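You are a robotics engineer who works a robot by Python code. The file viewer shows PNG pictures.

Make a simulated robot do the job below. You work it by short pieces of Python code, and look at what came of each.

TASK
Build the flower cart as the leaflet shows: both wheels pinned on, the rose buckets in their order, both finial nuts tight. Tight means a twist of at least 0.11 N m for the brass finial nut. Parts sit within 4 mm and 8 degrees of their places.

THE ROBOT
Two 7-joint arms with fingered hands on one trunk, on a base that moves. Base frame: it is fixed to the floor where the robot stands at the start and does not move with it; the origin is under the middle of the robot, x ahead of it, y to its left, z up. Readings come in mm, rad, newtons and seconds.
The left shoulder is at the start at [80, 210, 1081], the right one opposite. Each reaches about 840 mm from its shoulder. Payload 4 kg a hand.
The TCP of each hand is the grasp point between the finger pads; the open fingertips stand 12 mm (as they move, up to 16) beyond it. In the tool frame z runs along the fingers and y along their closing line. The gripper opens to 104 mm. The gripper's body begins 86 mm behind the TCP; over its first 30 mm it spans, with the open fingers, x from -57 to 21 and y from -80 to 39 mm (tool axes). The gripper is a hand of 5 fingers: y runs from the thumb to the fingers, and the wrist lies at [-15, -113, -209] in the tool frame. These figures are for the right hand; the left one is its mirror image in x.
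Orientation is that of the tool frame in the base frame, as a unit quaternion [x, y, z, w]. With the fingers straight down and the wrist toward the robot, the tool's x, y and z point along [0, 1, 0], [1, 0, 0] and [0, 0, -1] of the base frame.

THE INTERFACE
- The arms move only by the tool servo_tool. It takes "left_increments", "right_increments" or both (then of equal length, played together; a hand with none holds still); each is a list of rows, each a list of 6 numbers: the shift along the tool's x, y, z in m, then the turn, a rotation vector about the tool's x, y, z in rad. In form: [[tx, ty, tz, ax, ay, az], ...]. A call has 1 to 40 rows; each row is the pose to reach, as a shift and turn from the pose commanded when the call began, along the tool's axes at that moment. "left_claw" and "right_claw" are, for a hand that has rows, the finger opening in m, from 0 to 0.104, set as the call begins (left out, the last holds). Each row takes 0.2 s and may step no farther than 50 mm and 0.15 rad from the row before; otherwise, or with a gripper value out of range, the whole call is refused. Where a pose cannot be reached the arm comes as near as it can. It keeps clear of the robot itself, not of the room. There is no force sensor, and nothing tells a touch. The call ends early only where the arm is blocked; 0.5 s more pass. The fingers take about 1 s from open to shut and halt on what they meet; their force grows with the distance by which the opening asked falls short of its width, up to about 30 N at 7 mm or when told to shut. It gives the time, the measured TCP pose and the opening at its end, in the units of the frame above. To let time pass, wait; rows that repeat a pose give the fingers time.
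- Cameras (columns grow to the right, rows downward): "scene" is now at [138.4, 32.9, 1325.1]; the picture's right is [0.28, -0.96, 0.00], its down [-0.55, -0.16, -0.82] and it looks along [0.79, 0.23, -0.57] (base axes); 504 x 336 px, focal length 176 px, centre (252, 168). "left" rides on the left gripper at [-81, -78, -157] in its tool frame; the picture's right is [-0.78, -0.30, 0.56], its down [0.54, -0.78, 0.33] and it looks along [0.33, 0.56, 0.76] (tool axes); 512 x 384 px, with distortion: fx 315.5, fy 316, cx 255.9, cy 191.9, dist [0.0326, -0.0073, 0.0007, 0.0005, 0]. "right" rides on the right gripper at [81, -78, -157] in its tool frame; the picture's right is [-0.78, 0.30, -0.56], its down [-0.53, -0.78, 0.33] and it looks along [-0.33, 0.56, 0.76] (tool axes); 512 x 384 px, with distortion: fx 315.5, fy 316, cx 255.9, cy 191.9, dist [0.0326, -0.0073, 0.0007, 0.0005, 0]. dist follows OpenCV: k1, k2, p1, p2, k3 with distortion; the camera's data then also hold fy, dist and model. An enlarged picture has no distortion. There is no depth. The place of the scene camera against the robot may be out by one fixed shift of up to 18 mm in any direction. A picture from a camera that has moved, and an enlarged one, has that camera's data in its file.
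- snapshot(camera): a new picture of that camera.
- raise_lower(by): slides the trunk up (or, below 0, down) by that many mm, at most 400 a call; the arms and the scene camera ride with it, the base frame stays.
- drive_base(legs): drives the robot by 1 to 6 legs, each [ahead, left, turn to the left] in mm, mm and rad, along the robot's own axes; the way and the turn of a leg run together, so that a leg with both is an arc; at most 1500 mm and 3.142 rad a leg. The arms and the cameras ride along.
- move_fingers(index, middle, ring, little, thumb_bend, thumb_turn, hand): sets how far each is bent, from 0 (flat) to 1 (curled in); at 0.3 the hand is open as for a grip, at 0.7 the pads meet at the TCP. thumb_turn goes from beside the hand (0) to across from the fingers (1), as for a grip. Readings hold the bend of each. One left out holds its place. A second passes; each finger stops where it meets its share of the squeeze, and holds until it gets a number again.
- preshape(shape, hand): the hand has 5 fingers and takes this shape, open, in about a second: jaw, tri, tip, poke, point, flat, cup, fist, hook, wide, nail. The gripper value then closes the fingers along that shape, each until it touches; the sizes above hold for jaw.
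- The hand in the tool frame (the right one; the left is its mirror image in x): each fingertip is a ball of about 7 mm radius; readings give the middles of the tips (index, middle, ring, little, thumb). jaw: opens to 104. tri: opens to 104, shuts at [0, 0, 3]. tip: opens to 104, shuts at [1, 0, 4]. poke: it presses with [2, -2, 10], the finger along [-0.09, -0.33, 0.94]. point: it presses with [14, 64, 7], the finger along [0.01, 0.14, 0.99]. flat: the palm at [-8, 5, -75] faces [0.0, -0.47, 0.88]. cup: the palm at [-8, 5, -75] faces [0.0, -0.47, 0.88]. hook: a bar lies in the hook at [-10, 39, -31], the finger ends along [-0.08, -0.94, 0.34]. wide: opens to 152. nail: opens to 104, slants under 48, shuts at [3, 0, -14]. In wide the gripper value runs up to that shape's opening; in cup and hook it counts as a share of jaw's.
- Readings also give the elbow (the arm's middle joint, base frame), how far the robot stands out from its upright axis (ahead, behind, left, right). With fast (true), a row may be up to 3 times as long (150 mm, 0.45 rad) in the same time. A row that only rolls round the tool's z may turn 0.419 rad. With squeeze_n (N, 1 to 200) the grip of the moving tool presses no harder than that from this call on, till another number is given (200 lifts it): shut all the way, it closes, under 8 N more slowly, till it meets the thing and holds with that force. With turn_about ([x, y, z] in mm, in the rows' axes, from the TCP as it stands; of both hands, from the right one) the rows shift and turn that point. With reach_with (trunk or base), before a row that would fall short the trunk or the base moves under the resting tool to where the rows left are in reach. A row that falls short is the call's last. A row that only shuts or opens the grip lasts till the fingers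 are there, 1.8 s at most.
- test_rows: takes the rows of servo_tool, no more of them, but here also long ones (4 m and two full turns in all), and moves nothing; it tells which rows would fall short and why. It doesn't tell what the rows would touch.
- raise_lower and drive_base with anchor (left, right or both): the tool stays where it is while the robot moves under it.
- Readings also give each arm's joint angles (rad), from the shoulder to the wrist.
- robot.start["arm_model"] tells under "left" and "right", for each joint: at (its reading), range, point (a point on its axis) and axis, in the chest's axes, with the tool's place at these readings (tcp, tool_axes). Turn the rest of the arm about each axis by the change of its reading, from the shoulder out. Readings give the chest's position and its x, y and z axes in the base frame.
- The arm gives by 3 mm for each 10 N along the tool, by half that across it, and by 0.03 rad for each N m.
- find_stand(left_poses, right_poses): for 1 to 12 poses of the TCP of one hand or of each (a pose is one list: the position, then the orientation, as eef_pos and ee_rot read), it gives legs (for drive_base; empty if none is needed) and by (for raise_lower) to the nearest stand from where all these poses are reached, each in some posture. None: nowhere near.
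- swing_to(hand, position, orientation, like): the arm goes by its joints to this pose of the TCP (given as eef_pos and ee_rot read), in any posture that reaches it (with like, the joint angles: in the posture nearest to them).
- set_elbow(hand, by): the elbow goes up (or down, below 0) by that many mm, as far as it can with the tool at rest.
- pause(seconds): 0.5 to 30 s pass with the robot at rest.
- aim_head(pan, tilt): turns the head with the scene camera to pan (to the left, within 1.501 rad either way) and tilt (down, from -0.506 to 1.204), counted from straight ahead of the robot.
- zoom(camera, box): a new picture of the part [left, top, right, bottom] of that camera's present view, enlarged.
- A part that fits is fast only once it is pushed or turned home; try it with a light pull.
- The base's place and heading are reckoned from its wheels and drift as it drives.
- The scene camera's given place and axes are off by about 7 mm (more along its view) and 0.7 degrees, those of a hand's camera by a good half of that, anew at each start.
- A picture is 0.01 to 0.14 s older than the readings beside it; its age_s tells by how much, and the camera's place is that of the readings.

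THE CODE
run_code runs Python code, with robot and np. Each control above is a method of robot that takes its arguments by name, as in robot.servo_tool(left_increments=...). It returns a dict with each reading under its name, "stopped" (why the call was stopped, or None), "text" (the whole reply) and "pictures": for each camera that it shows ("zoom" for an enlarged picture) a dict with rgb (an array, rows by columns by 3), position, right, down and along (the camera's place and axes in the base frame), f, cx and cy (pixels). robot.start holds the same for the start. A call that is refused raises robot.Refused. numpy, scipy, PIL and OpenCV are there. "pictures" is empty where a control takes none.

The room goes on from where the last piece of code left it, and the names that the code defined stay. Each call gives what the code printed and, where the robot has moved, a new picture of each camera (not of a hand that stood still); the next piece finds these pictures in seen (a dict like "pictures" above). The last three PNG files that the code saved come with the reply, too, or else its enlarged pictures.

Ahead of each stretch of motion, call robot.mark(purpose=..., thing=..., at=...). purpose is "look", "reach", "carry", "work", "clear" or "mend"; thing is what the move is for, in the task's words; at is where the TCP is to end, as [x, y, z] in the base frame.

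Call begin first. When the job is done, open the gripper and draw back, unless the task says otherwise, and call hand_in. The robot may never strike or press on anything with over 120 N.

Request:
begin()

```text
The code runs in /workdir/runs/start0.
t: 0.0
left_eef_pos: [392.2, 300.8, 1131.4]
left_ee_rot: [0.707, 0.707, 0.0, 0.0]
left_grip_width: 103.8
left_shape: jaw
left_bend: [0.3, 0.3, 0.3, 0.3, 0.3, 0.97]
left_fingertips: [[-6.3, 58.3, 3.1], [11.0, 59.3, 3.4], [27.7, 60.5, -0.5], [42.8, 56.2, -18.6], [-0.5, -58.7, 2.6]]
left_joint angles: [1.169, 1.738, -0.548, 1.798, 1.567, -2.012, 0.625]
left_elbow: [186.2, 489.9, 1112.8]
right_eef_pos: [510.7, -69.1, 1115.0]
right_ee_rot: [0.707, 0.707, 0.0, -0.001]
right_grip_width: 103.7
right_shape: jaw
right_bend: [0.3, 0.3, 0.3, 0.3, 0.3, 0.97]
right_fingertips: [[6.2, 57.9, 3.5], [-10.6, 59.0, 4.3], [-27.8, 58.6, 0.3], [-42.7, 56.7, -19.2], [0.1, -58.5, 2.0]]
right_joint angles: [-0.813, 1.576, 0.534, 1.484, -1.051, -2.014, -0.323]
right_elbow: [281.2, 15.7, 1065.6]
trunk travel left (down, up): [-456.0, 384.0]
robot x, y, heading: [-2.0, -2.1, 0.002]
stands out: [586.0, 270.0, 563.0, 300.0]
chest position: [2.2, 2.3, 1080.7]
chest axes: [[1.0, 0.0, -0.0024], [0.0, 1.0, -0.0015], [0.0024, 0.0015, 1.0]]
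head pan, tilt: [0.286, 0.606]
at 0 s; pictures: scene, right, left
```

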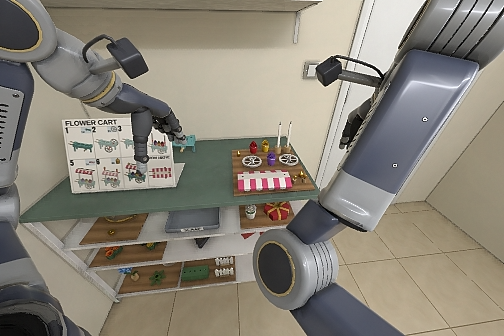

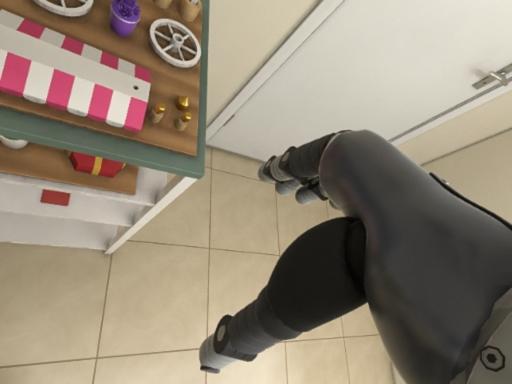

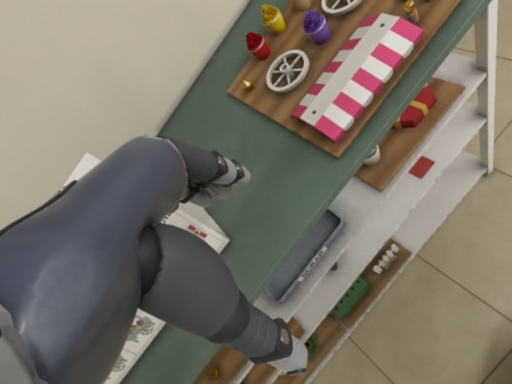

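```python
import numpy as np, cv2, json
from PIL import Image
print(robot.start.keys())
for k,v in robot.start['pictures'].items():
    print(k,{kk:(vv if kk!='rgb' else vv.shape) for kk,vv in v.items()})
print(robot.start['arm_model'])
Z={}
Z['leaf']=robot.zoom(camera='scene',box=[55,110,185,200])['pictures']['zoom']
Z['tray']=robot.zoom(camera='scene',box=[220,115,325,200])['pictures']['zoom']
Z['cart']=robot.zoom(camera='scene',box=[150,118,213,160])['pictures']['zoom']
for k in Z: print(k,Z[k]['rgb'].shape, Z[k]['f'])
```

```text
dict_keys(['stopped', 'text', 't', 'left_eef_pos', 'left_ee_rot', 'left_grip_width', 'left_shape', 'left_bend', 'left_fingertips', 'left_joint angles', 'left_elbow', 'right_eef_pos', 'right_ee_rot', 'right_grip_width', 'right_shape', 'right_bend', 'right_fingertips', 'right_joint angles', 'right_elbow', 'trunk travel left (down, up)', 'robot x, y, heading', 'stands out', 'chest position', 'chest axes', 'head pan, tilt', 'pictures', 'arm_model'])
scene {'position': array([ 138.4,   32.9, 1325.1]), 'right': array([ 2.820e-01, -9.594e-01,  8.000e-04]), 'down': array([-0.5481, -0.1617, -0.8207]), 'along': array([ 0.7875,  0.231 , -0.5714]), 'f': 176.0, 'cx': 252.0, 'cy': 168.0, 'age_s': 0.025, 'rgb': (336, 504, 3)}
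right {'position': array([ 432.6,   11.9, 1270.2]), 'right': array([ 0.2979, -0.7751,  0.5573]), 'down': array([-0.7778, -0.5355, -0.3291]), 'along': array([ 0.5534, -0.3354, -0.7624]), 'f': 315.5, 'cx': 255.9, 'cy': 191.9, 'fy': 316.0, 'dist': array([ 0.0326, -0.0073,  0.0007,  0.0005,  0.    ]), 'model': 'radial', 'age_s': 0.026, 'rgb': (384, 512, 3)}
left {'position': array([ 314.1,  218.8, 1288.2]), 'right': array([-0.2965, -0.7755, -0.5573]), 'down': array([-0.776 ,  0.5359, -0.3327]), 'along': array([ 0.5567,  0.3339, -0.7607]), 'f': 315.5, 'cx': 255.9, 'cy': 191.9, 'fy': 316.0, 'dist': array([ 0.0326, -0.0073,  0.0007,  0.0005,  0.    ]), 'model': 'radial', 'age_s': 0.023, 'rgb': (384, 512, 3)}
{'left': {'at': [1.16989, 1.73748, -0.54734, 1.79839, 1.56643, -2.01254, 0.62518], 'range': [[-1.8675, 1.8675], [-1.15192, 2.16421], [-2.56563, 2.56563], [0.03491, 2.56563], [-2.86234, 2.86234], [-2.00713, 2.00713], [-3.00197, 3.00197]], 'point': [[77.3, 208.2, 70.6], [77.4, 208.4, 0.6], [112.0, 290.0, 15.7], [184.3, 487.4, 34.2], [206.1, 420.2, 102.3], [272.2, 311.9, 262.0], [314.6, 312.0, 206.3]], 'axis': [[-0.0024, -0.0015, 1.0], [0.9207, -0.3903, 0.0016], [-0.3844, -0.9077, -0.1683], [0.8212, -0.253, -0.5116], [-0.3241, 0.5311, -0.7829], [-0.4662, -0.8098, -0.3563], [-0.6056, -0.0015, 0.7958]], 'slides': [False, False, False, False, False, False, False], 'tcp': [386.6, 297.3, 53.3], 'tool_axes': [[0.0006, 1.0, 0.0024], [1.0, -0.0006, 0.0047], [0.0047, 0.0024, -1.0]]}, 'right': {'at': [-0.81402, 1.57551, 0.5332, 1.48353, -1.05051, -2.01359, -0.32323], 'range': [[-1.8675, 1.8675], [-1.15192, 2.16421], [-2.56563, 2.56563], [0.03491, 2.56563], [-2.86234, 2.86234], [-2.00713, 2.00713], [-3.00197, 3.00197]], 'point': [[77.3, -211.8, 70.0], [77.4, -211.6, 0.0], [139.2, -146.2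, 0.6], [276.1, 13.5, -15.0], [303.7, -29.3, 68.8], [390.0, -88.1, 244.0], [432.3, -88.0, 188.2]], 'axis': [[0.0024, 0.0015, -1.0], [0.7271, -0.6865, 0.0007], [0.6865, 0.7271, 0.0074], [0.629, -0.5887, -0.5078], [0.4232, -0.2886, 0.8588], [-0.2531, -0.9478, -0.1937], [0.6047, 0.0013, -0.7964]], 'slides': [False, False, False, False, False, False, False], 'tcp': [504.3, -72.8, 35.2], 'tool_axes': [[0.0001, 1.0, 0.0017], [1.0, -0.0001, 0.0036], [0.0036, 0.0017, -1.0]]}}
leaf (336, 504, 3) 657.1
tray (336, 504, 3) 695.8
cart (336, 504, 3) 1408.2
at 0 s; pictures: 002_zoom.png, 003_zoom.png, 004_zoom.png
```

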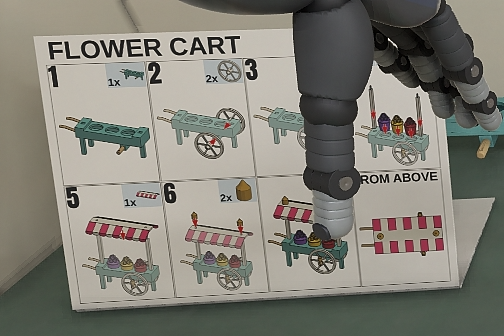

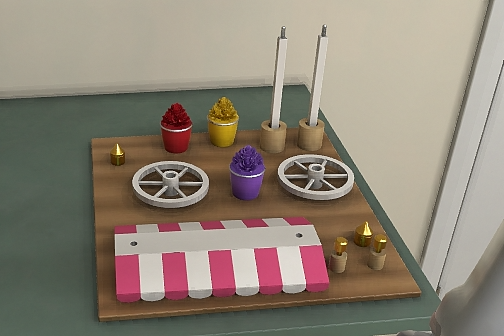

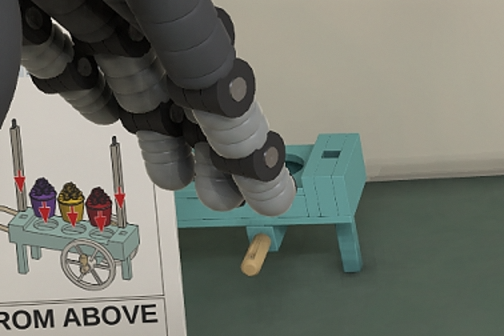

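```python
def zm(cam,box,name=None,up=2):
    p=robot.zoom(camera=cam,box=[float(b) for b in box])['pictures']['zoom']
    if name:
        im=Image.fromarray(p['rgb']); im=im.resize((im.width*up,im.height*up),Image.LANCZOS); im.save(name+'.png')
    return p
Z['l1']=zm('scene',[60,122,126,166],'l1')
Z['l2']=zm('scene',[64,153,130,197],'l2')
Z['l3']=zm('scene',[118,128,184,194],'l3')
print(Z['l3']['rgb'].shape)
```

```text
(336, 504, 3)
at 0 s; pictures: l1.png, l2.png, l3.png
```

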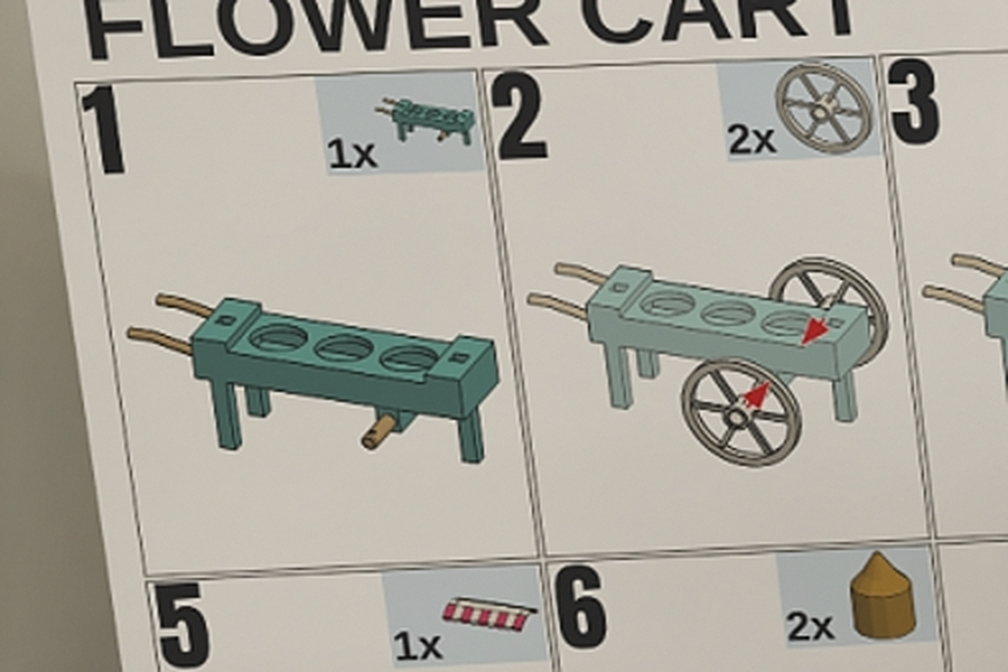

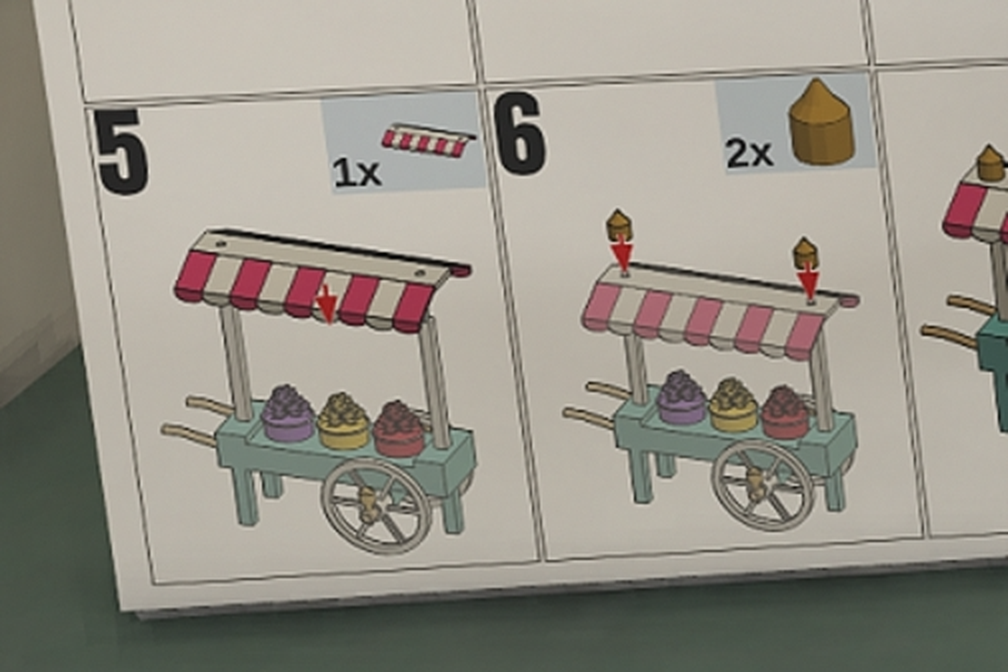

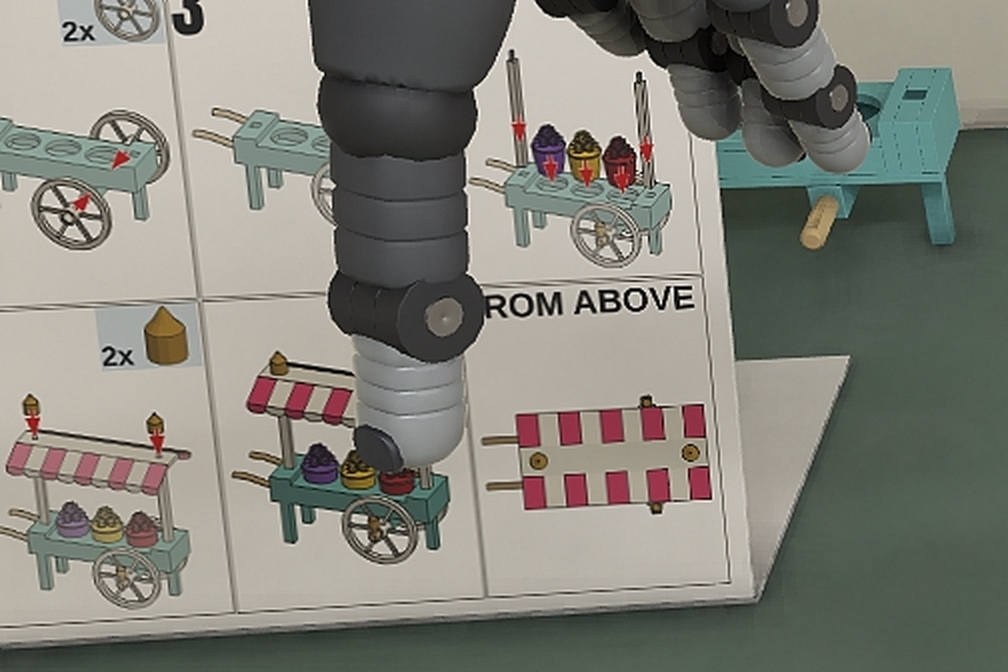

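```python
Z['L_tray']=zm('left',[215,0,455,180],'a1')
Z['R_tray']=zm('right',[0,0,240,180],'a2')
Z['S_tray']=zm('scene',[225,118,321,196],'a3')
for k in ['L_tray','R_tray','S_tray']:
    print(k,{kk:(vv if kk!='rgb' else vv.shape) for kk,vv in Z[k].items()})
```

```text
L_tray {'position': array([ 314.1,  218.8, 1288.2]), 'right': array([-0.2965, -0.7755, -0.5573]), 'down': array([-0.776 ,  0.5359, -0.3327]), 'along': array([ 0.5567,  0.3339, -0.7607]), 'f': 680.1, 'cx': 88.0, 'cy': 409.2, 'age_s': 0.023, 'rgb': (384, 512, 3)}
R_tray {'position': array([ 432.6,   11.9, 1270.2]), 'right': array([ 0.2979, -0.7751,  0.5573]), 'down': array([-0.7778, -0.5355, -0.3291]), 'along': array([ 0.5534, -0.3354, -0.7624]), 'f': 680.8, 'cx': 544.5, 'cy': 409.4, 'age_s': 0.026, 'rgb': (384, 512, 3)}
S_tray {'position': array([ 138.4,   32.9, 1325.1]), 'right': array([ 2.820e-01, -9.594e-01,  8.000e-04]), 'down': array([-0.5481, -0.1617, -0.8207]), 'along': array([ 0.7875,  0.231 , -0.5714]), 'f': 758.2, 'cx': 161.5, 'cy': 215.4, 'age_s': 0.025, 'rgb': (336, 504, 3)}
at 0 s; pictures: a1.png, a2.png, a3.png
```

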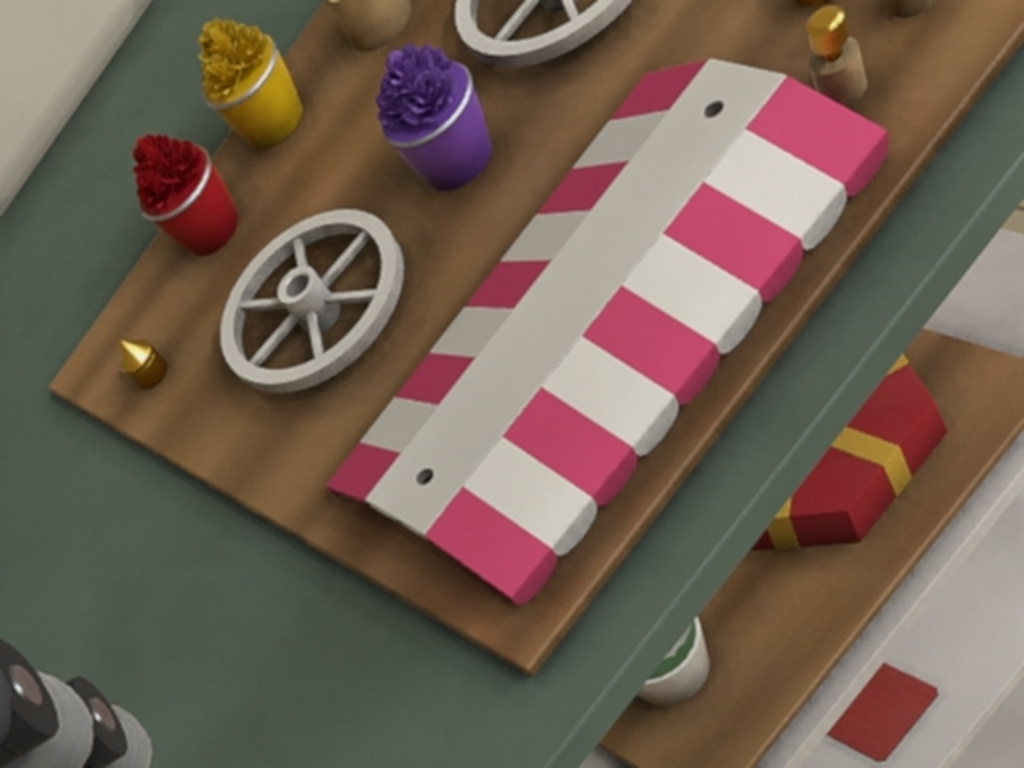

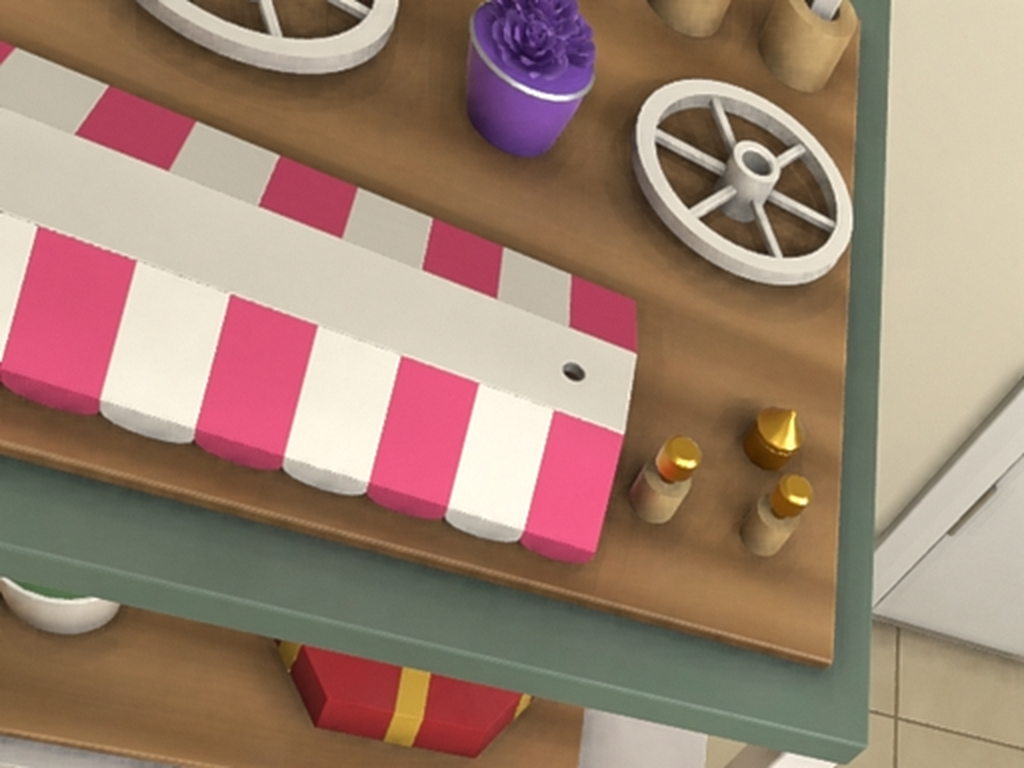

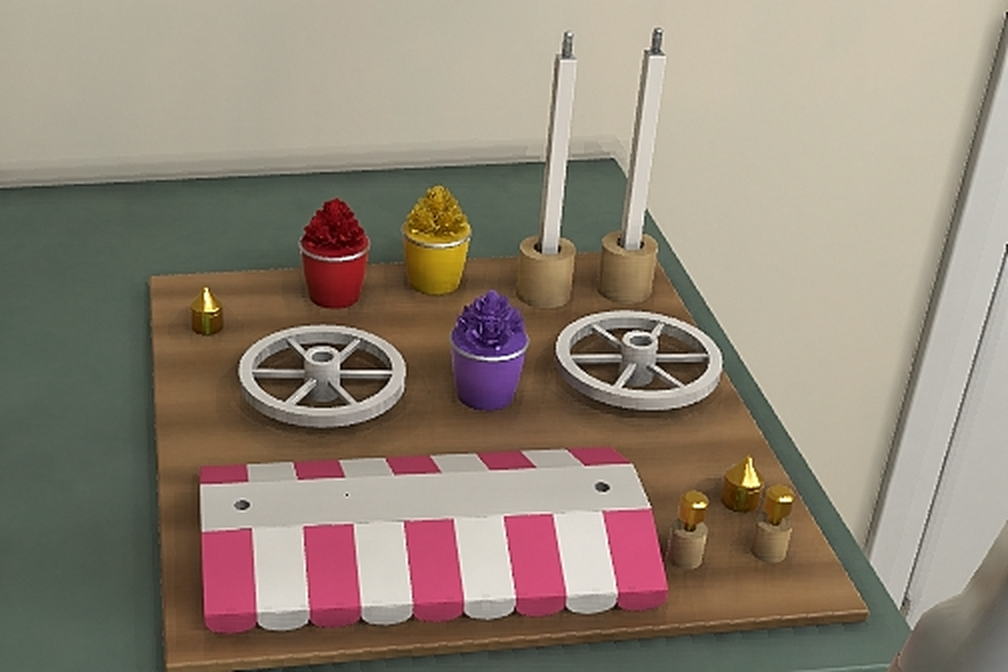

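```python
from scipy.spatial.transform import Rotation as Rot
np.set_printoptions(precision=1,suppress=True,linewidth=160)
def ray(p,u,v,up=1):
    if up!=1:
        u=(u+0.5)/up-0.5; v=(v+0.5)/up-0.5
    if 'dist' in p:
        K=np.array([[p['f'],0,p['cx']],[0,p['fy'],p['cy']],[0,0,1]])
        x,y=cv2.undistortPoints(np.array([[[u,v]]],float),K,np.array(p['dist']))[0,0]
    else:
        x=(u-p['cx'])/p['f']; y=(v-p['cy'])/p['f']
    d=p['right']*x+p['down']*y+p['along']
    return np.array(p['position'],float),d/np.linalg.norm(d)
def tri(rays):
    A=np.zeros((3,3));b=np.zeros(3)
    for o,d in rays:
        M=np.eye(3)-np.outer(d,d);A+=M;b+=M@o
    X=np.linalg.solve(A,b)
    return X,np.array([np.linalg.norm((np.eye(3)-np.outer(d,d))@(X-o)) for o,d in rays])
def onz(r,z):
    o,d=r; return o+d*(z-o[2])/d[2]
def proj(p,X,up=1):
    X=np.asarray(X,float)-p['position']
    x=X@p['right']/(X@p['along']); y=X@p['down']/(X@p['along'])
    if 'dist' in p:
        k1,k2,p1,p2,k3=p['dist']; r2=x*x+y*y; s=1+k1*r2+k2*r2*r2
        x,y=x*s+2*p1*x*y+p2*(r2+2*x*x), y*s+p1*(r2+2*y*y)+2*p2*x*y
        u,v=x*p['f']+p['cx'],y*p['fy']+p['cy']
    else: u,v=x*p['f']+p['cx'],y*p['f']+p['cy']
    return np.array([(u+0.5)*up-0.5,(v+0.5)*up-0.5]).T
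L,R_,S=Z['L_tray'],Z['R_tray'],Z['S_tray']
pts={'awn hole R':[(L,713,108),(R_,573,371),(S,602,486)],
'awn hole L':[(L,424,476),(S,242,505)],
'pin1 top':[(L,826,17),(R_,682,451),(S,694,496)],
'pin2 top':[(R_,796,488),(S,780,491)],
'nutR tip':[(R_,794,411),(S,749,457)],
'nutL tip':[(L,121,341),(S,207,287)],
'wheelL hub':[(L,297,283),(S,321,355)],
'wheelR hub':[(R_,755,160),(S,639,339)],
'tray NL':[(L,530,668),(S,166,667)],
'tray NR':[(R_,831,660),(S,868,612)],
'tray FL':[(L,50,387),(S,150,277)],
}
for k,v in pts.items():
    print(k,*tri([ray(p,u,w,2) for p,u,w in v]))
print('LR only',tri([ray(L,713,108,2),ray(R_,573,371,2)]),tri([ray(L,826,17,2),ray(R_,682,451,2)]))
```

```text
awn hole R [774.4  76.8 851.7] [5.4 3.9 8.1]
awn hole L [715.  249.1 847.3] [4.7 4.7]
pin1 top [767.1  31.1 859.9] [5.6 4.1 8.6]
pin2 top [755.2  -9.9 888.1] [3.7 3.7]
nutR tip [790.    5.2 881. ] [3.5 3.5]
nutL tip [918.6 342.5 848.5] [6. 6.]
wheelL hub [867.6 251.8 844.9] [5.4 5.4]
wheelR hub [868.9  68.6 892.8] [1.6 1.6]
tray NL [624.2 256.5 816.8] [3.3 3.3]
tray NR [739.7 -58.9 836.6] [5.1 5.1]
tray FL [957.2 397.7 827. ] [5.5 5.5]
LR only (array([778.6,  79.3, 842.8]), array([1.7, 1.7])) (array([771. ,  33.2, 851.1]), array([1.6, 1.6]))
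at 0 s; pictures: none, as the robot has not moved
```

```python
S0=robot.start['pictures']['scene'];L0=robot.start['pictures']['left'];R0=robot.start['pictures']['right']
Z['wide']=zm('scene',[10,90,340,310],'a1')
Z['c2']=zm('scene',[150,120,216,164],'a2')
for n,(u,v) in {'table NL':(20,219),'table NR':(320,193),'table FR':(283,136),'leaf BL':(72,193),'leaf BR':(175,187),'leaf base far':(184,164),'cart leg':(194,152)}.items():
    print(n,onz(ray(S0,u,v),815))
print('tray NR by R',onz(ray(R_,831,660,2),815),'tray NL by L',onz(ray(L,530,668,2),815),'FL',onz(ray(L,50,387,2),815))
print('S:',onz(ray(S,868,612,2),815),onz(ray(S,166,667,2),815),onz(ray(S,150,277,2),815))
Image.fromarray(L0['rgb']).resize((1024,768),Image.LANCZOS).save('a3.png')
```

```text
table NL [300.2 945.  815. ]
table NR [745.6 -87.7 815. ]
table FR [1270.7  143.4  815. ]
leaf BL [450.4 913.6 815. ]
leaf BR [605.7 522.1 815. ]
leaf base far [775.7 591.2 815. ]
cart leg [902.3 609.5 815. ]
tray NR by R [755.1 -57.  815. ] tray NL by L [622.3 258.5 815. ] FL [965.7 403.8 815. ]
S: [766.3 -68.3 815. ] [629.5 255.8 815. ] [986.2 406.3 815. ]
at 0 s; pictures: a1.png, a2.png, a3.png
```

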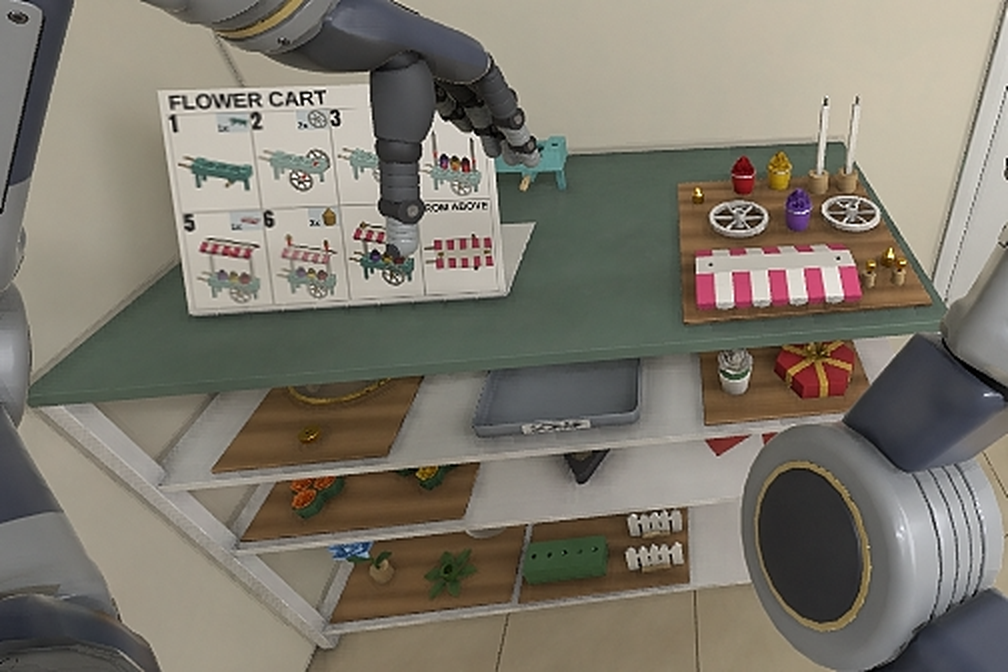

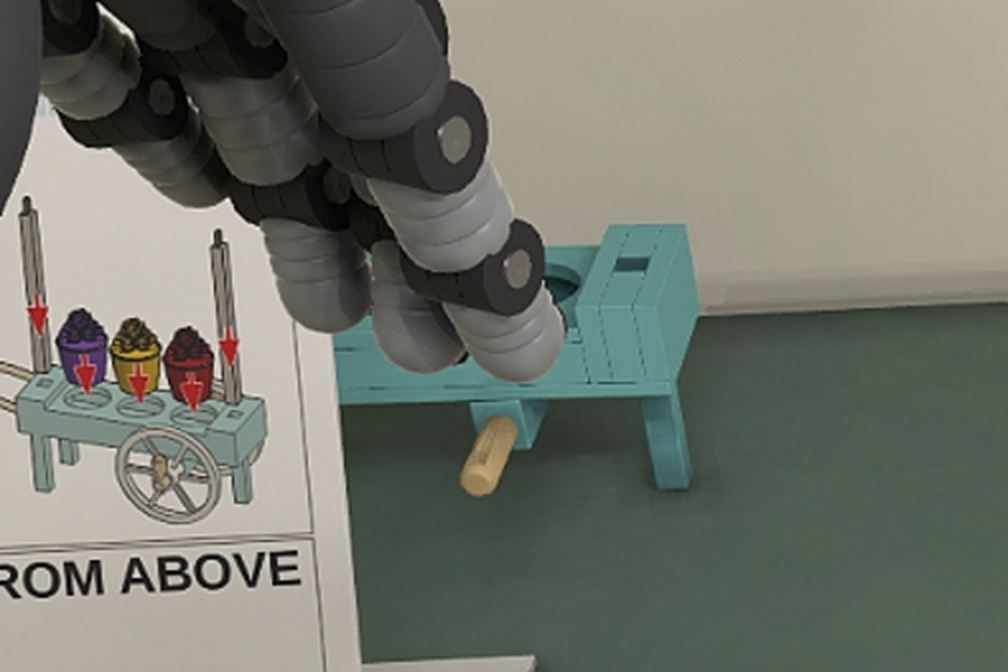

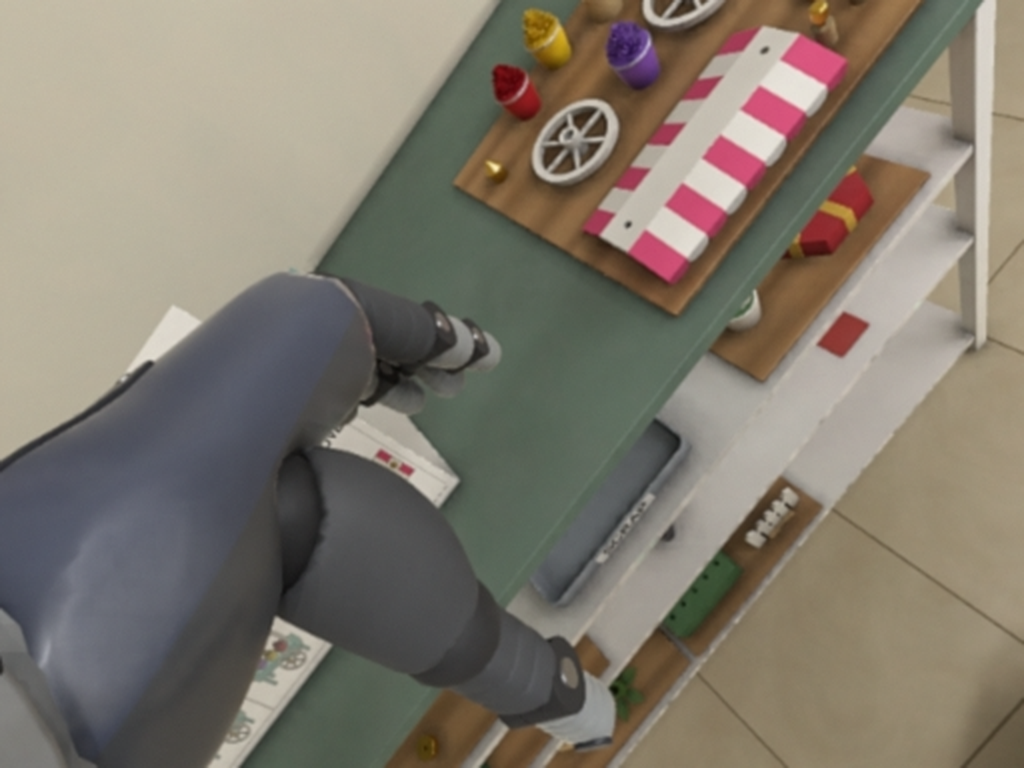

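```python
robot.mark(purpose='look',thing='floor between the base and the table',at=[392,301,1131])
r=robot.aim_head(pan=0.3,tilt=1.1)
print(r['text'])
p=robot.snapshot(camera='scene')['pictures']['scene']
S1=p
print({k:v for k,v in p.items() if k!='rgb'})
Image.fromarray(p['rgb']).resize((1008,672),Image.LANCZOS).save('a1.png')
```

```text
t: 1.3
left_eef_pos: [392.5, 300.8, 1131.6]
left_ee_rot: [0.707, 0.707, -0.001, 0.0]
left_grip_width: 103.8
left_shape: jaw
left_bend: [0.3, 0.3, 0.3, 0.3, 0.3, 0.97]
left_fingertips: [[-6.3, 58.3, 3.1], [11.0, 59.3, 3.4], [27.7, 60.5, -0.5], [42.8, 56.2, -18.6], [-0.5, -58.7, 2.6]]
left_joint angles: [1.169, 1.738, -0.548, 1.796, 1.567, -2.012, 0.625]
left_elbow: [186.2, 489.9, 1112.8]
right_eef_pos: [511.0, -69.3, 1114.6]
right_ee_rot: [0.707, 0.707, 0.0, -0.001]
right_grip_width: 103.7
right_shape: jaw
right_bend: [0.3, 0.3, 0.3, 0.3, 0.3, 0.97]
right_fingertips: [[6.2, 57.9, 3.5], [-10.6, 59.0, 4.3], [-27.8, 58.6, 0.3], [-42.7, 56.7, -19.2], [0.1, -58.5, 2.0]]
right_joint angles: [-0.813, 1.574, 0.534, 1.482, -1.051, -2.014, -0.323]
right_elbow: [281.2, 15.7, 1065.6]
trunk travel left (down, up): [-456.0, 384.0]
robot x, y, heading: [-2.0, -2.1, 0.002]
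stands out: [586.0, 270.0, 563.0, 300.0]
chest position: [2.1, 2.3, 1080.7]
chest axes: [[1.0, 0.0, -0.0024], [0.0, 1.0, -0.0015], [0.0024, 0.0015, 1.0]]
head pan, tilt: [0.3, 1.101]
{'position': array([ 104.5,   24. , 1278.5]), 'right': array([ 0.3, -1. ,  0. ]), 'down': array([-0.9, -0.3, -0.5]), 'along': array([ 0.4,  0.1, -0.9]), 'f': 176.0, 'cx': 252.0, 'cy': 168.0, 'age_s': 0.021}
at 1 s; pictures: scene, a1.png
```

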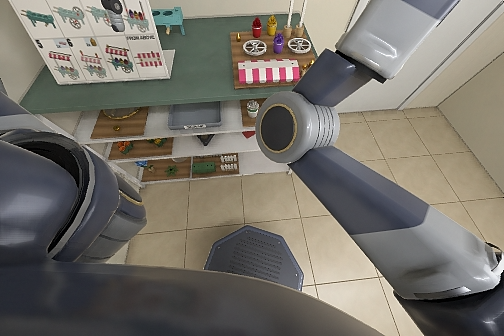

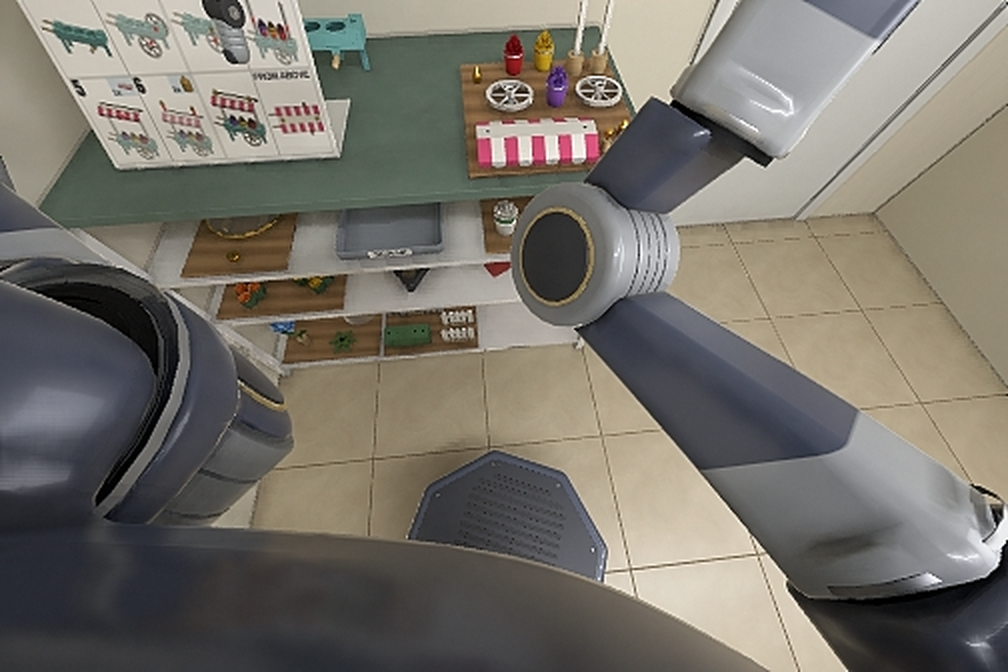

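```python
np.set_printoptions(precision=3)
for z in (150,250,300):
    print(z,[onz(ray(S1,u,v,2),z).round() for u,v in [(496,450),(570,477),(607,548),(425,487),(408,540)]])
print('shelf feet',onz(ray(S1,283,376,2),0),onz(ray(S1,578,348,2),0))
print('wall foot',onz(ray(S1,700,224,2),0),onz(ray(S1,875,213,2),0), 'left wall',onz(ray(S1,255,490,2),0))
TH=0.40
def RT(th): return np.array([[np.cos(th),-np.sin(th),0],[np.sin(th),np.cos(th),0],[0,0,1]])
def toT(X): return RT(TH).T@np.asarray(X,float)
def frT(X): return RT(TH)@np.asarray(X,float)
for n,X in {'footL':onz(ray(S1,283,376,2),0),'footR':onz(ray(S1,578,348,2),0),'wall':onz(ray(S1,700,224,2),0),'wall2':onz(ray(S1,875,213,2),0),'lw':onz(ray(S1,255,490,2),0),
  'tNL':onz(ray(S0,20,219),812),'tNR':onz(ray(S0,320,193),812),'tNR_R':onz(ray(R_,862,742,2),812),'tFR':onz(ray(S0,283,136),812),'leafBR':onz(ray(S0,175,187),812),'leafBR_L':onz(ray(L0,460,480,2),812),'leafBL':onz(ray(S0,72,193),812),'leaf far':onz(ray(S0,184,164),812),'cartleg':onz(ray(Z['c2'],673,489,2),812)}.items():
    print(n,toT(X).round())
# leaflet top: lies on Y of its side edge
def onT(r,ax,val):
    o,d=r;o=toT(o);d=toT(d);return o+d*(val-o[ax])/d[ax]
print('leaf TL',onT(ray(S0,62,119),1,665))
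print('leaf TR by L',onT(ray(L0,173,306,2),1,240))
print('wall shelf', onT(ray(S0,296,45),0,1200),onT(ray(S0,296,12),0,1200))
Z['l4']=zm('scene',[75,0,190,77],'a1')
```

```text
150 [array([266., 100., 150.]), array([ 257., -135.,  150.]), array([ 108., -271.,  150.]), array([103., 269., 150.]), array([-36., 260., 150.])]
250 [array([251.,  94., 250.]), array([ 243., -121.,  250.]), array([ 108., -245.,  250.]), array([103., 247., 250.]), array([-24., 239., 250.])]
300 [array([244.,  90., 300.]), array([ 237., -114.,  300.]), array([ 108., -232.,  300.]), array([104., 236., 300.]), array([-17., 229., 300.])]
shelf feet [305.987 977.361   0.   ] [758.363 -82.822   0.   ]
wall foot [1585.148 -512.205    0.   ] [ 1916.433 -1335.629     0.   ] left wall [-72.632 838.607   0.   ]
footL [662. 781.   0.]
footR [ 666. -372.    0.]
wall [ 1261. -1089.     0.]
wall2 [ 1245. -1976.     0.]
lw [260. 801.   0.]
tNL [647. 758. 812.]
tNR [ 656. -373.  812.]
tNR_R [ 642. -363.  812.]
tFR [1233. -365.  812.]
leafBR [765. 247. 812.]
leafBR_L [757. 242. 812.]
leafBL [774. 670. 812.]
leaf far [949. 244. 812.]
cartleg [1074.  211.  812.]
leaf TL [ 926.114  665.    1078.683]
leaf TR by L [ 895.574  240.    1070.618]
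wall shelf [1200.    -370.389 1327.211] [1200.    -351.705 1453.437]
at 1 s; pictures: a1.png
```

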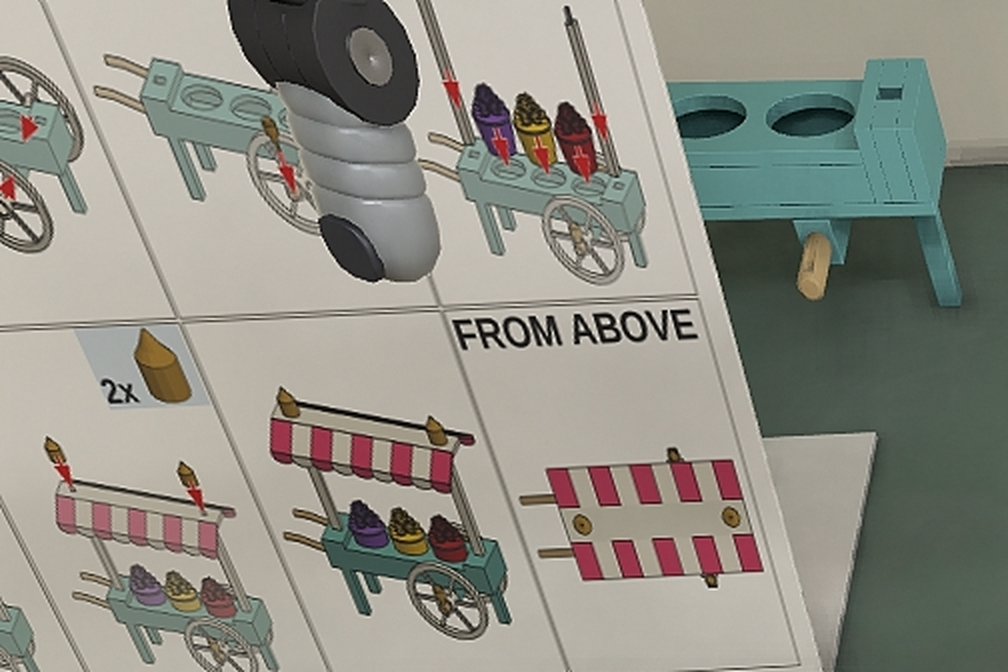

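```python
from scipy.optimize import least_squares
AM=robot.start['arm_model']
def fk(h,q,full=False):
    m=AM[h];R=np.eye(3);t=np.zeros(3);P=[]
    for i in range(7):
        a=np.array(m['axis'][i]);a=a/np.linalg.norm(a);p=np.array(m['point'][i])
        P.append(R@p+t)
        Ri=Rot.from_rotvec(a*(q[i]-m['at'][i])).as_matrix()
        t=R@(p-Ri@p)+t;R=R@Ri
    Rt=R@np.array(m['tool_axes']).T; pt=R@np.array(m['tcp'])+t
    return (pt,Rt,P) if full else (pt,Rt)
def ik(h,p,Rm,q0,w=0.02):
    lo,hi=np.array(AM[h]['range']).T
    q0=np.clip(q0,lo+1e-3,hi-1e-3)
    def f(q):
        a,b=fk(h,q);return np.r_[(a-p)/100,Rot.from_matrix(b@Rm.T).as_rotvec()*2,w*(q-q0)]
    s=least_squares(f,q0,bounds=(lo,hi),max_nfev=60)
    a,b=fk(h,s.x)
    return s.x,np.linalg.norm(a-p),np.linalg.norm(Rot.from_matrix(b@Rm.T).as_rotvec())
RD=np.array([[0,1,0],[1,0,0],[0,0,-1.]]).T
def ori(yaw=0,tilt=0,pitch=0):
    # degrees, table frame. tilt>0: fingers lean toward tool +x side (left at yaw 0). pitch>0: fingers lean toward tool +y (ahead)
    return Rot.from_euler('z',yaw,degrees=True).as_matrix()@RD@Rot.from_euler('y',tilt,degrees=True).as_matrix()@Rot.from_euler('x',-pitch,degrees=True).as_matrix()
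print(ori(0,45),ori(0,0,20))
def chk(h,lst,st,q=None):
    q=np.array(AM[h]['at']) if q is None else q
    for n,p,o in lst:
        q,e,er=ik(h,np.array(p,float)-st,o,q)
        P=fk(h,q,True)[2]
        print(f'{h} {n:12s} e={e:5.1f} {er:.2f}',q.round(2),'elb',(P[3]+st).round(),'wr',(P[5]+st).round())
    return q
st=np.array([325,140,1160.])
chk('right',[('cart',[1100,235,890],ori(0,30,10)),('c2',[1050,60,900],ori(-20,30,10)),('c3',[900,80,900],ori(-60,30,10)),('c4',[710,115,890],ori(-90,30,10)),
 ('mid',[800,0,1000],ori(0,0)),('wheelR',[900,-280,850],ori(-40,-45)),('mid',[800,0,1000],ori(0,0)),('axleR',[760,50,865],ori(0,45)),('pin',[720,-290,860],ori(0,25)),('post',[1010,-290,960],ori(0,0)),('buck',[1000,-120,860],ori(45,0)),('buckin',[850,115,910],ori(90,0)),('nut',[890,115,1050],ori(120,0)),('nut',[890,115,1050],ori(30,0)),('nut',[890,115,1050],ori(-60,0))],st)
chk('left',[('mid',[800,100,1000],ori(0,0)),('wheelL',[900,-100,850],ori(10,45)),('mid',[800,100,1000],ori(0,0)),('axleL',[760,180,865],ori(0,-45)),('pin',[720,-290,860],ori(0,-25))],st)
```

```text
[[ 0.     1.     0.   ]
 [ 0.707  0.     0.707]
 [ 0.707  0.    -0.707]] [[ 0.     0.94   0.342]
 [ 1.     0.     0.   ]
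 [ 0.     0.342 -0.94 ]]
right cart         e=  0.2 0.00 [-0.4   1.33  0.92  0.13 -0.66 -0.49  0.37] elb [ 662.   57. 1078.] wr [ 952.  129. 1044.]
right c2           e=  0.0 0.00 [-0.66  1.03  1.05  1.1  -0.49 -0.84  0.23] elb [592.  96. 997.] wr [ 875.   11. 1054.]
right c3           e=  0.0 0.00 [-1.18  0.75  0.91  1.48 -1.27 -1.25  1.45] elb [462. 116. 932.] wr [ 734.  155. 1054.]
right c4           e=  0.0 0.00 [-1.63  0.69  0.9   1.52 -1.57 -1.94  2.05] elb [377. 109. 921.] wr [ 604.  263. 1044.]
right mid          e=  0.0 0.00 [-0.73  0.88  0.64  1.99 -0.59 -1.94 -0.33] elb [558.  85. 956.] wr [ 686.  -15. 1209.]
right wheelR       e=  0.0 0.00 [-0.11  0.85  0.38  0.9  -1.21 -1.4   0.25] elb [613. -41. 948.] wr [ 901. -102. 1009.]
right mid          e=  0.0 0.00 [-0.59  0.81  0.47  1.99 -0.47 -2.01 -0.22] elb [568.  51. 941.] wr [ 686.  -15. 1209.]
right axleR        e=  0.0 0.00 [-0.46  0.01  0.61  1.99  0.73 -1.34  0.2 ] elb [385. -67. 860.] wr [ 647. -108. 1002.]
right pin          e=  0.0 0.00 [ 0.61  0.55  0.55  1.56  0.54 -2.01 -0.7 ] elb [ 525. -143.  895.] wr [ 606. -392. 1043.]
right post         e=  0.0 0.00 [ 0.38  1.23  0.19  0.73  0.11 -1.37 -0.48] elb [ 661. -169. 1041.] wr [ 896. -305. 1169.]
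right buck         e=  0.0 0.00 [ 0.19  1.07  0.19  0.67  0.4  -1.43 -1.09] elb [ 653. -117. 1000.] wr [ 930. -211. 1069.]
right buckin       e=  0.0 0.00 [-0.17  0.87  0.03  1.21  0.65 -1.9  -1.14] elb [617. -33. 953.] wr [ 865.    1. 1119.]
right nut          e=  0.0 0.00 [-0.06  1.54 -0.5   0.47  1.24 -2.01 -1.51] elb [ 702.  -64. 1132.] wr [ 960.   24. 1259.]
right nut          e=  0.0 0.00 [-0.07  1.12 -0.33  1.44  0.43 -1.83  0.05] elb [ 664.  -60. 1012.] wr [ 799.   45. 1259.]
right nut          e=  0.0 0.00 [-0.74  1.3   0.33  0.98 -1.13 -2.01  1.06] elb [ 607.  126. 1063.] wr [ 820.  206. 1259.]
left mid          e=  0.0 0.00 [ 0.12  1.45 -1.28  1.68  0.82 -1.78  1.36] elb [ 696.  402. 1120.] wr [ 687.  115. 1209.]
left wheelL       e= 60.8 0.36 [-0.96  1.37 -1.52  0.03  0.6  -1.38  0.97] elb [ 588.  120. 1098.] wr [ 732. -137. 1039.]
left mid          e=  0.0 0.00 [ 0.06  1.31 -1.14  1.68  0.66 -1.88  1.25] elb [ 689.  385. 1077.] wr [ 687.  115. 1209.]
left axleL        e=  0.0 0.00 [ 0.58 -0.01 -0.62  2.    0.61 -1.23  0.34] elb [382. 349. 861.] wr [ 647.  339. 1002.]
left pin          e=  0.2 0.00 [-1.09  1.25 -0.81  0.33  0.13 -1.01  1.69] elb [ 547.  107. 1054.] wr [ 607. -188. 1043.]
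at 1 s; pictures: none, as the robot has not moved
```

```python
TH=0.404
tgt=frT([335,150,0])[:2]-np.array([-2,-2.])
th=TH-0.002
v=(RT(-0.002-th/2)[:2,:2]@tgt)*(th/2)/np.sin(th/2)
print(tgt,v)
robot.mark(purpose='reach',thing='cart body',at=frT([847,81,1195]).round().tolist())
r=robot.aim_head(pan=0.0,tilt=0.72)
r=robot.raise_lower(by=80)
r=robot.drive_base(legs=[[float(v[0]),float(v[1]),float(th)]])
print(r['text'])
ST=r
print(toT(list(r['robot x, y, heading'][:2])+[0]))
```

```text
[251.066 271.613] [302.704 216.876]
t: 6.9
left_eef_pos: [488.5, 707.1, 1211.7]
left_ee_rot: [0.545, 0.839, -0.001, 0.001]
left_grip_width: 103.8
left_shape: jaw
left_bend: [0.3, 0.3, 0.3, 0.3, 0.3, 0.97]
left_fingertips: [[-6.3, 58.3, 3.1], [11.0, 59.3, 3.4], [27.7, 60.5, -0.5], [42.8, 56.2, -18.6], [-0.5, -58.7, 2.6]]
left_joint angles: [1.171, 1.744, -0.546, 1.791, 1.571, -2.012, 0.623]
left_elbow: [223.4, 794.1, 1195.8]
right_eef_pos: [746.2, 416.8, 1193.0]
right_ee_rot: [0.545, 0.838, -0.003, 0.0]
right_grip_width: 103.7
right_shape: jaw
right_bend: [0.3, 0.3, 0.3, 0.3, 0.3, 0.97]
right_fingertips: [[6.2, 57.9, 3.5], [-10.6, 59.0, 4.3], [-27.8, 58.6, 0.3], [-42.7, 56.7, -19.2], [0.1, -58.5, 2.0]]
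right_joint angles: [-0.815, 1.583, 0.532, 1.477, -1.056, -2.016, -0.325]
right_elbow: [503.7, 404.7, 1143.6]
trunk travel left (down, up): [-534.0, 306.0]
robot x, y, heading: [253.3, 270.1, 0.419]
stands out: [586.0, 270.0, 563.0, 299.0]
chest position: [255.5, 276.8, 1158.7]
chest axes: [[0.9135, 0.4069, -0.0029], [-0.4069, 0.9135, -0.0022], [0.0017, 0.0032, 1.0]]
head pan, tilt: [0.0, 0.721]
[339.084 148.784   0.   ]
at 7 s; pictures: scene, right, left
```

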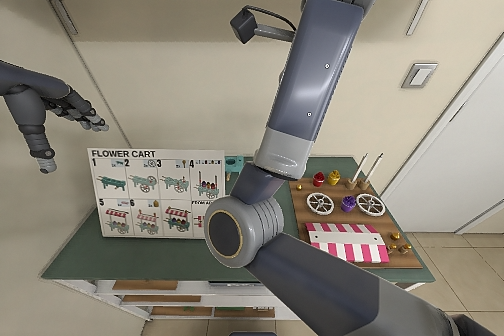

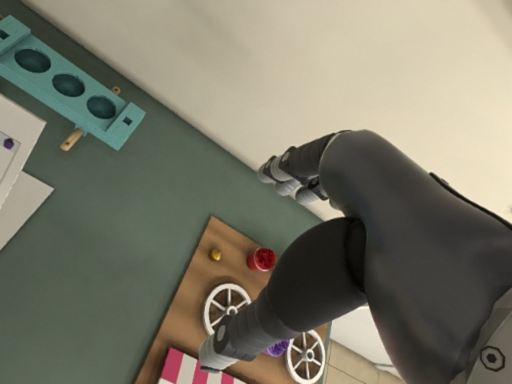

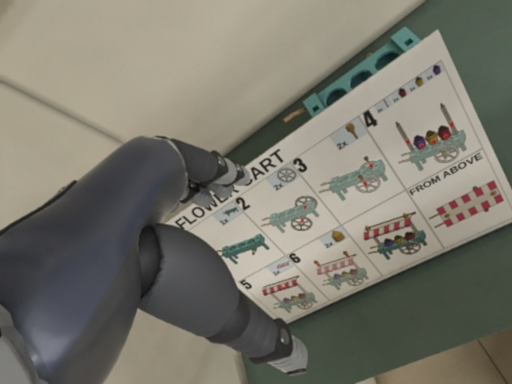

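```python
V2=dict(seen)
Z['l34']=zm('left',[300,45,500,195],'a1')
Z['Rcart']=zm('right',[0,10,180,170],'a2')
Z['l4']=zm('scene',[156,155,231,205],'a3')
```

```text
at 7 s; pictures: a1.png, a2.png, a3.png
```

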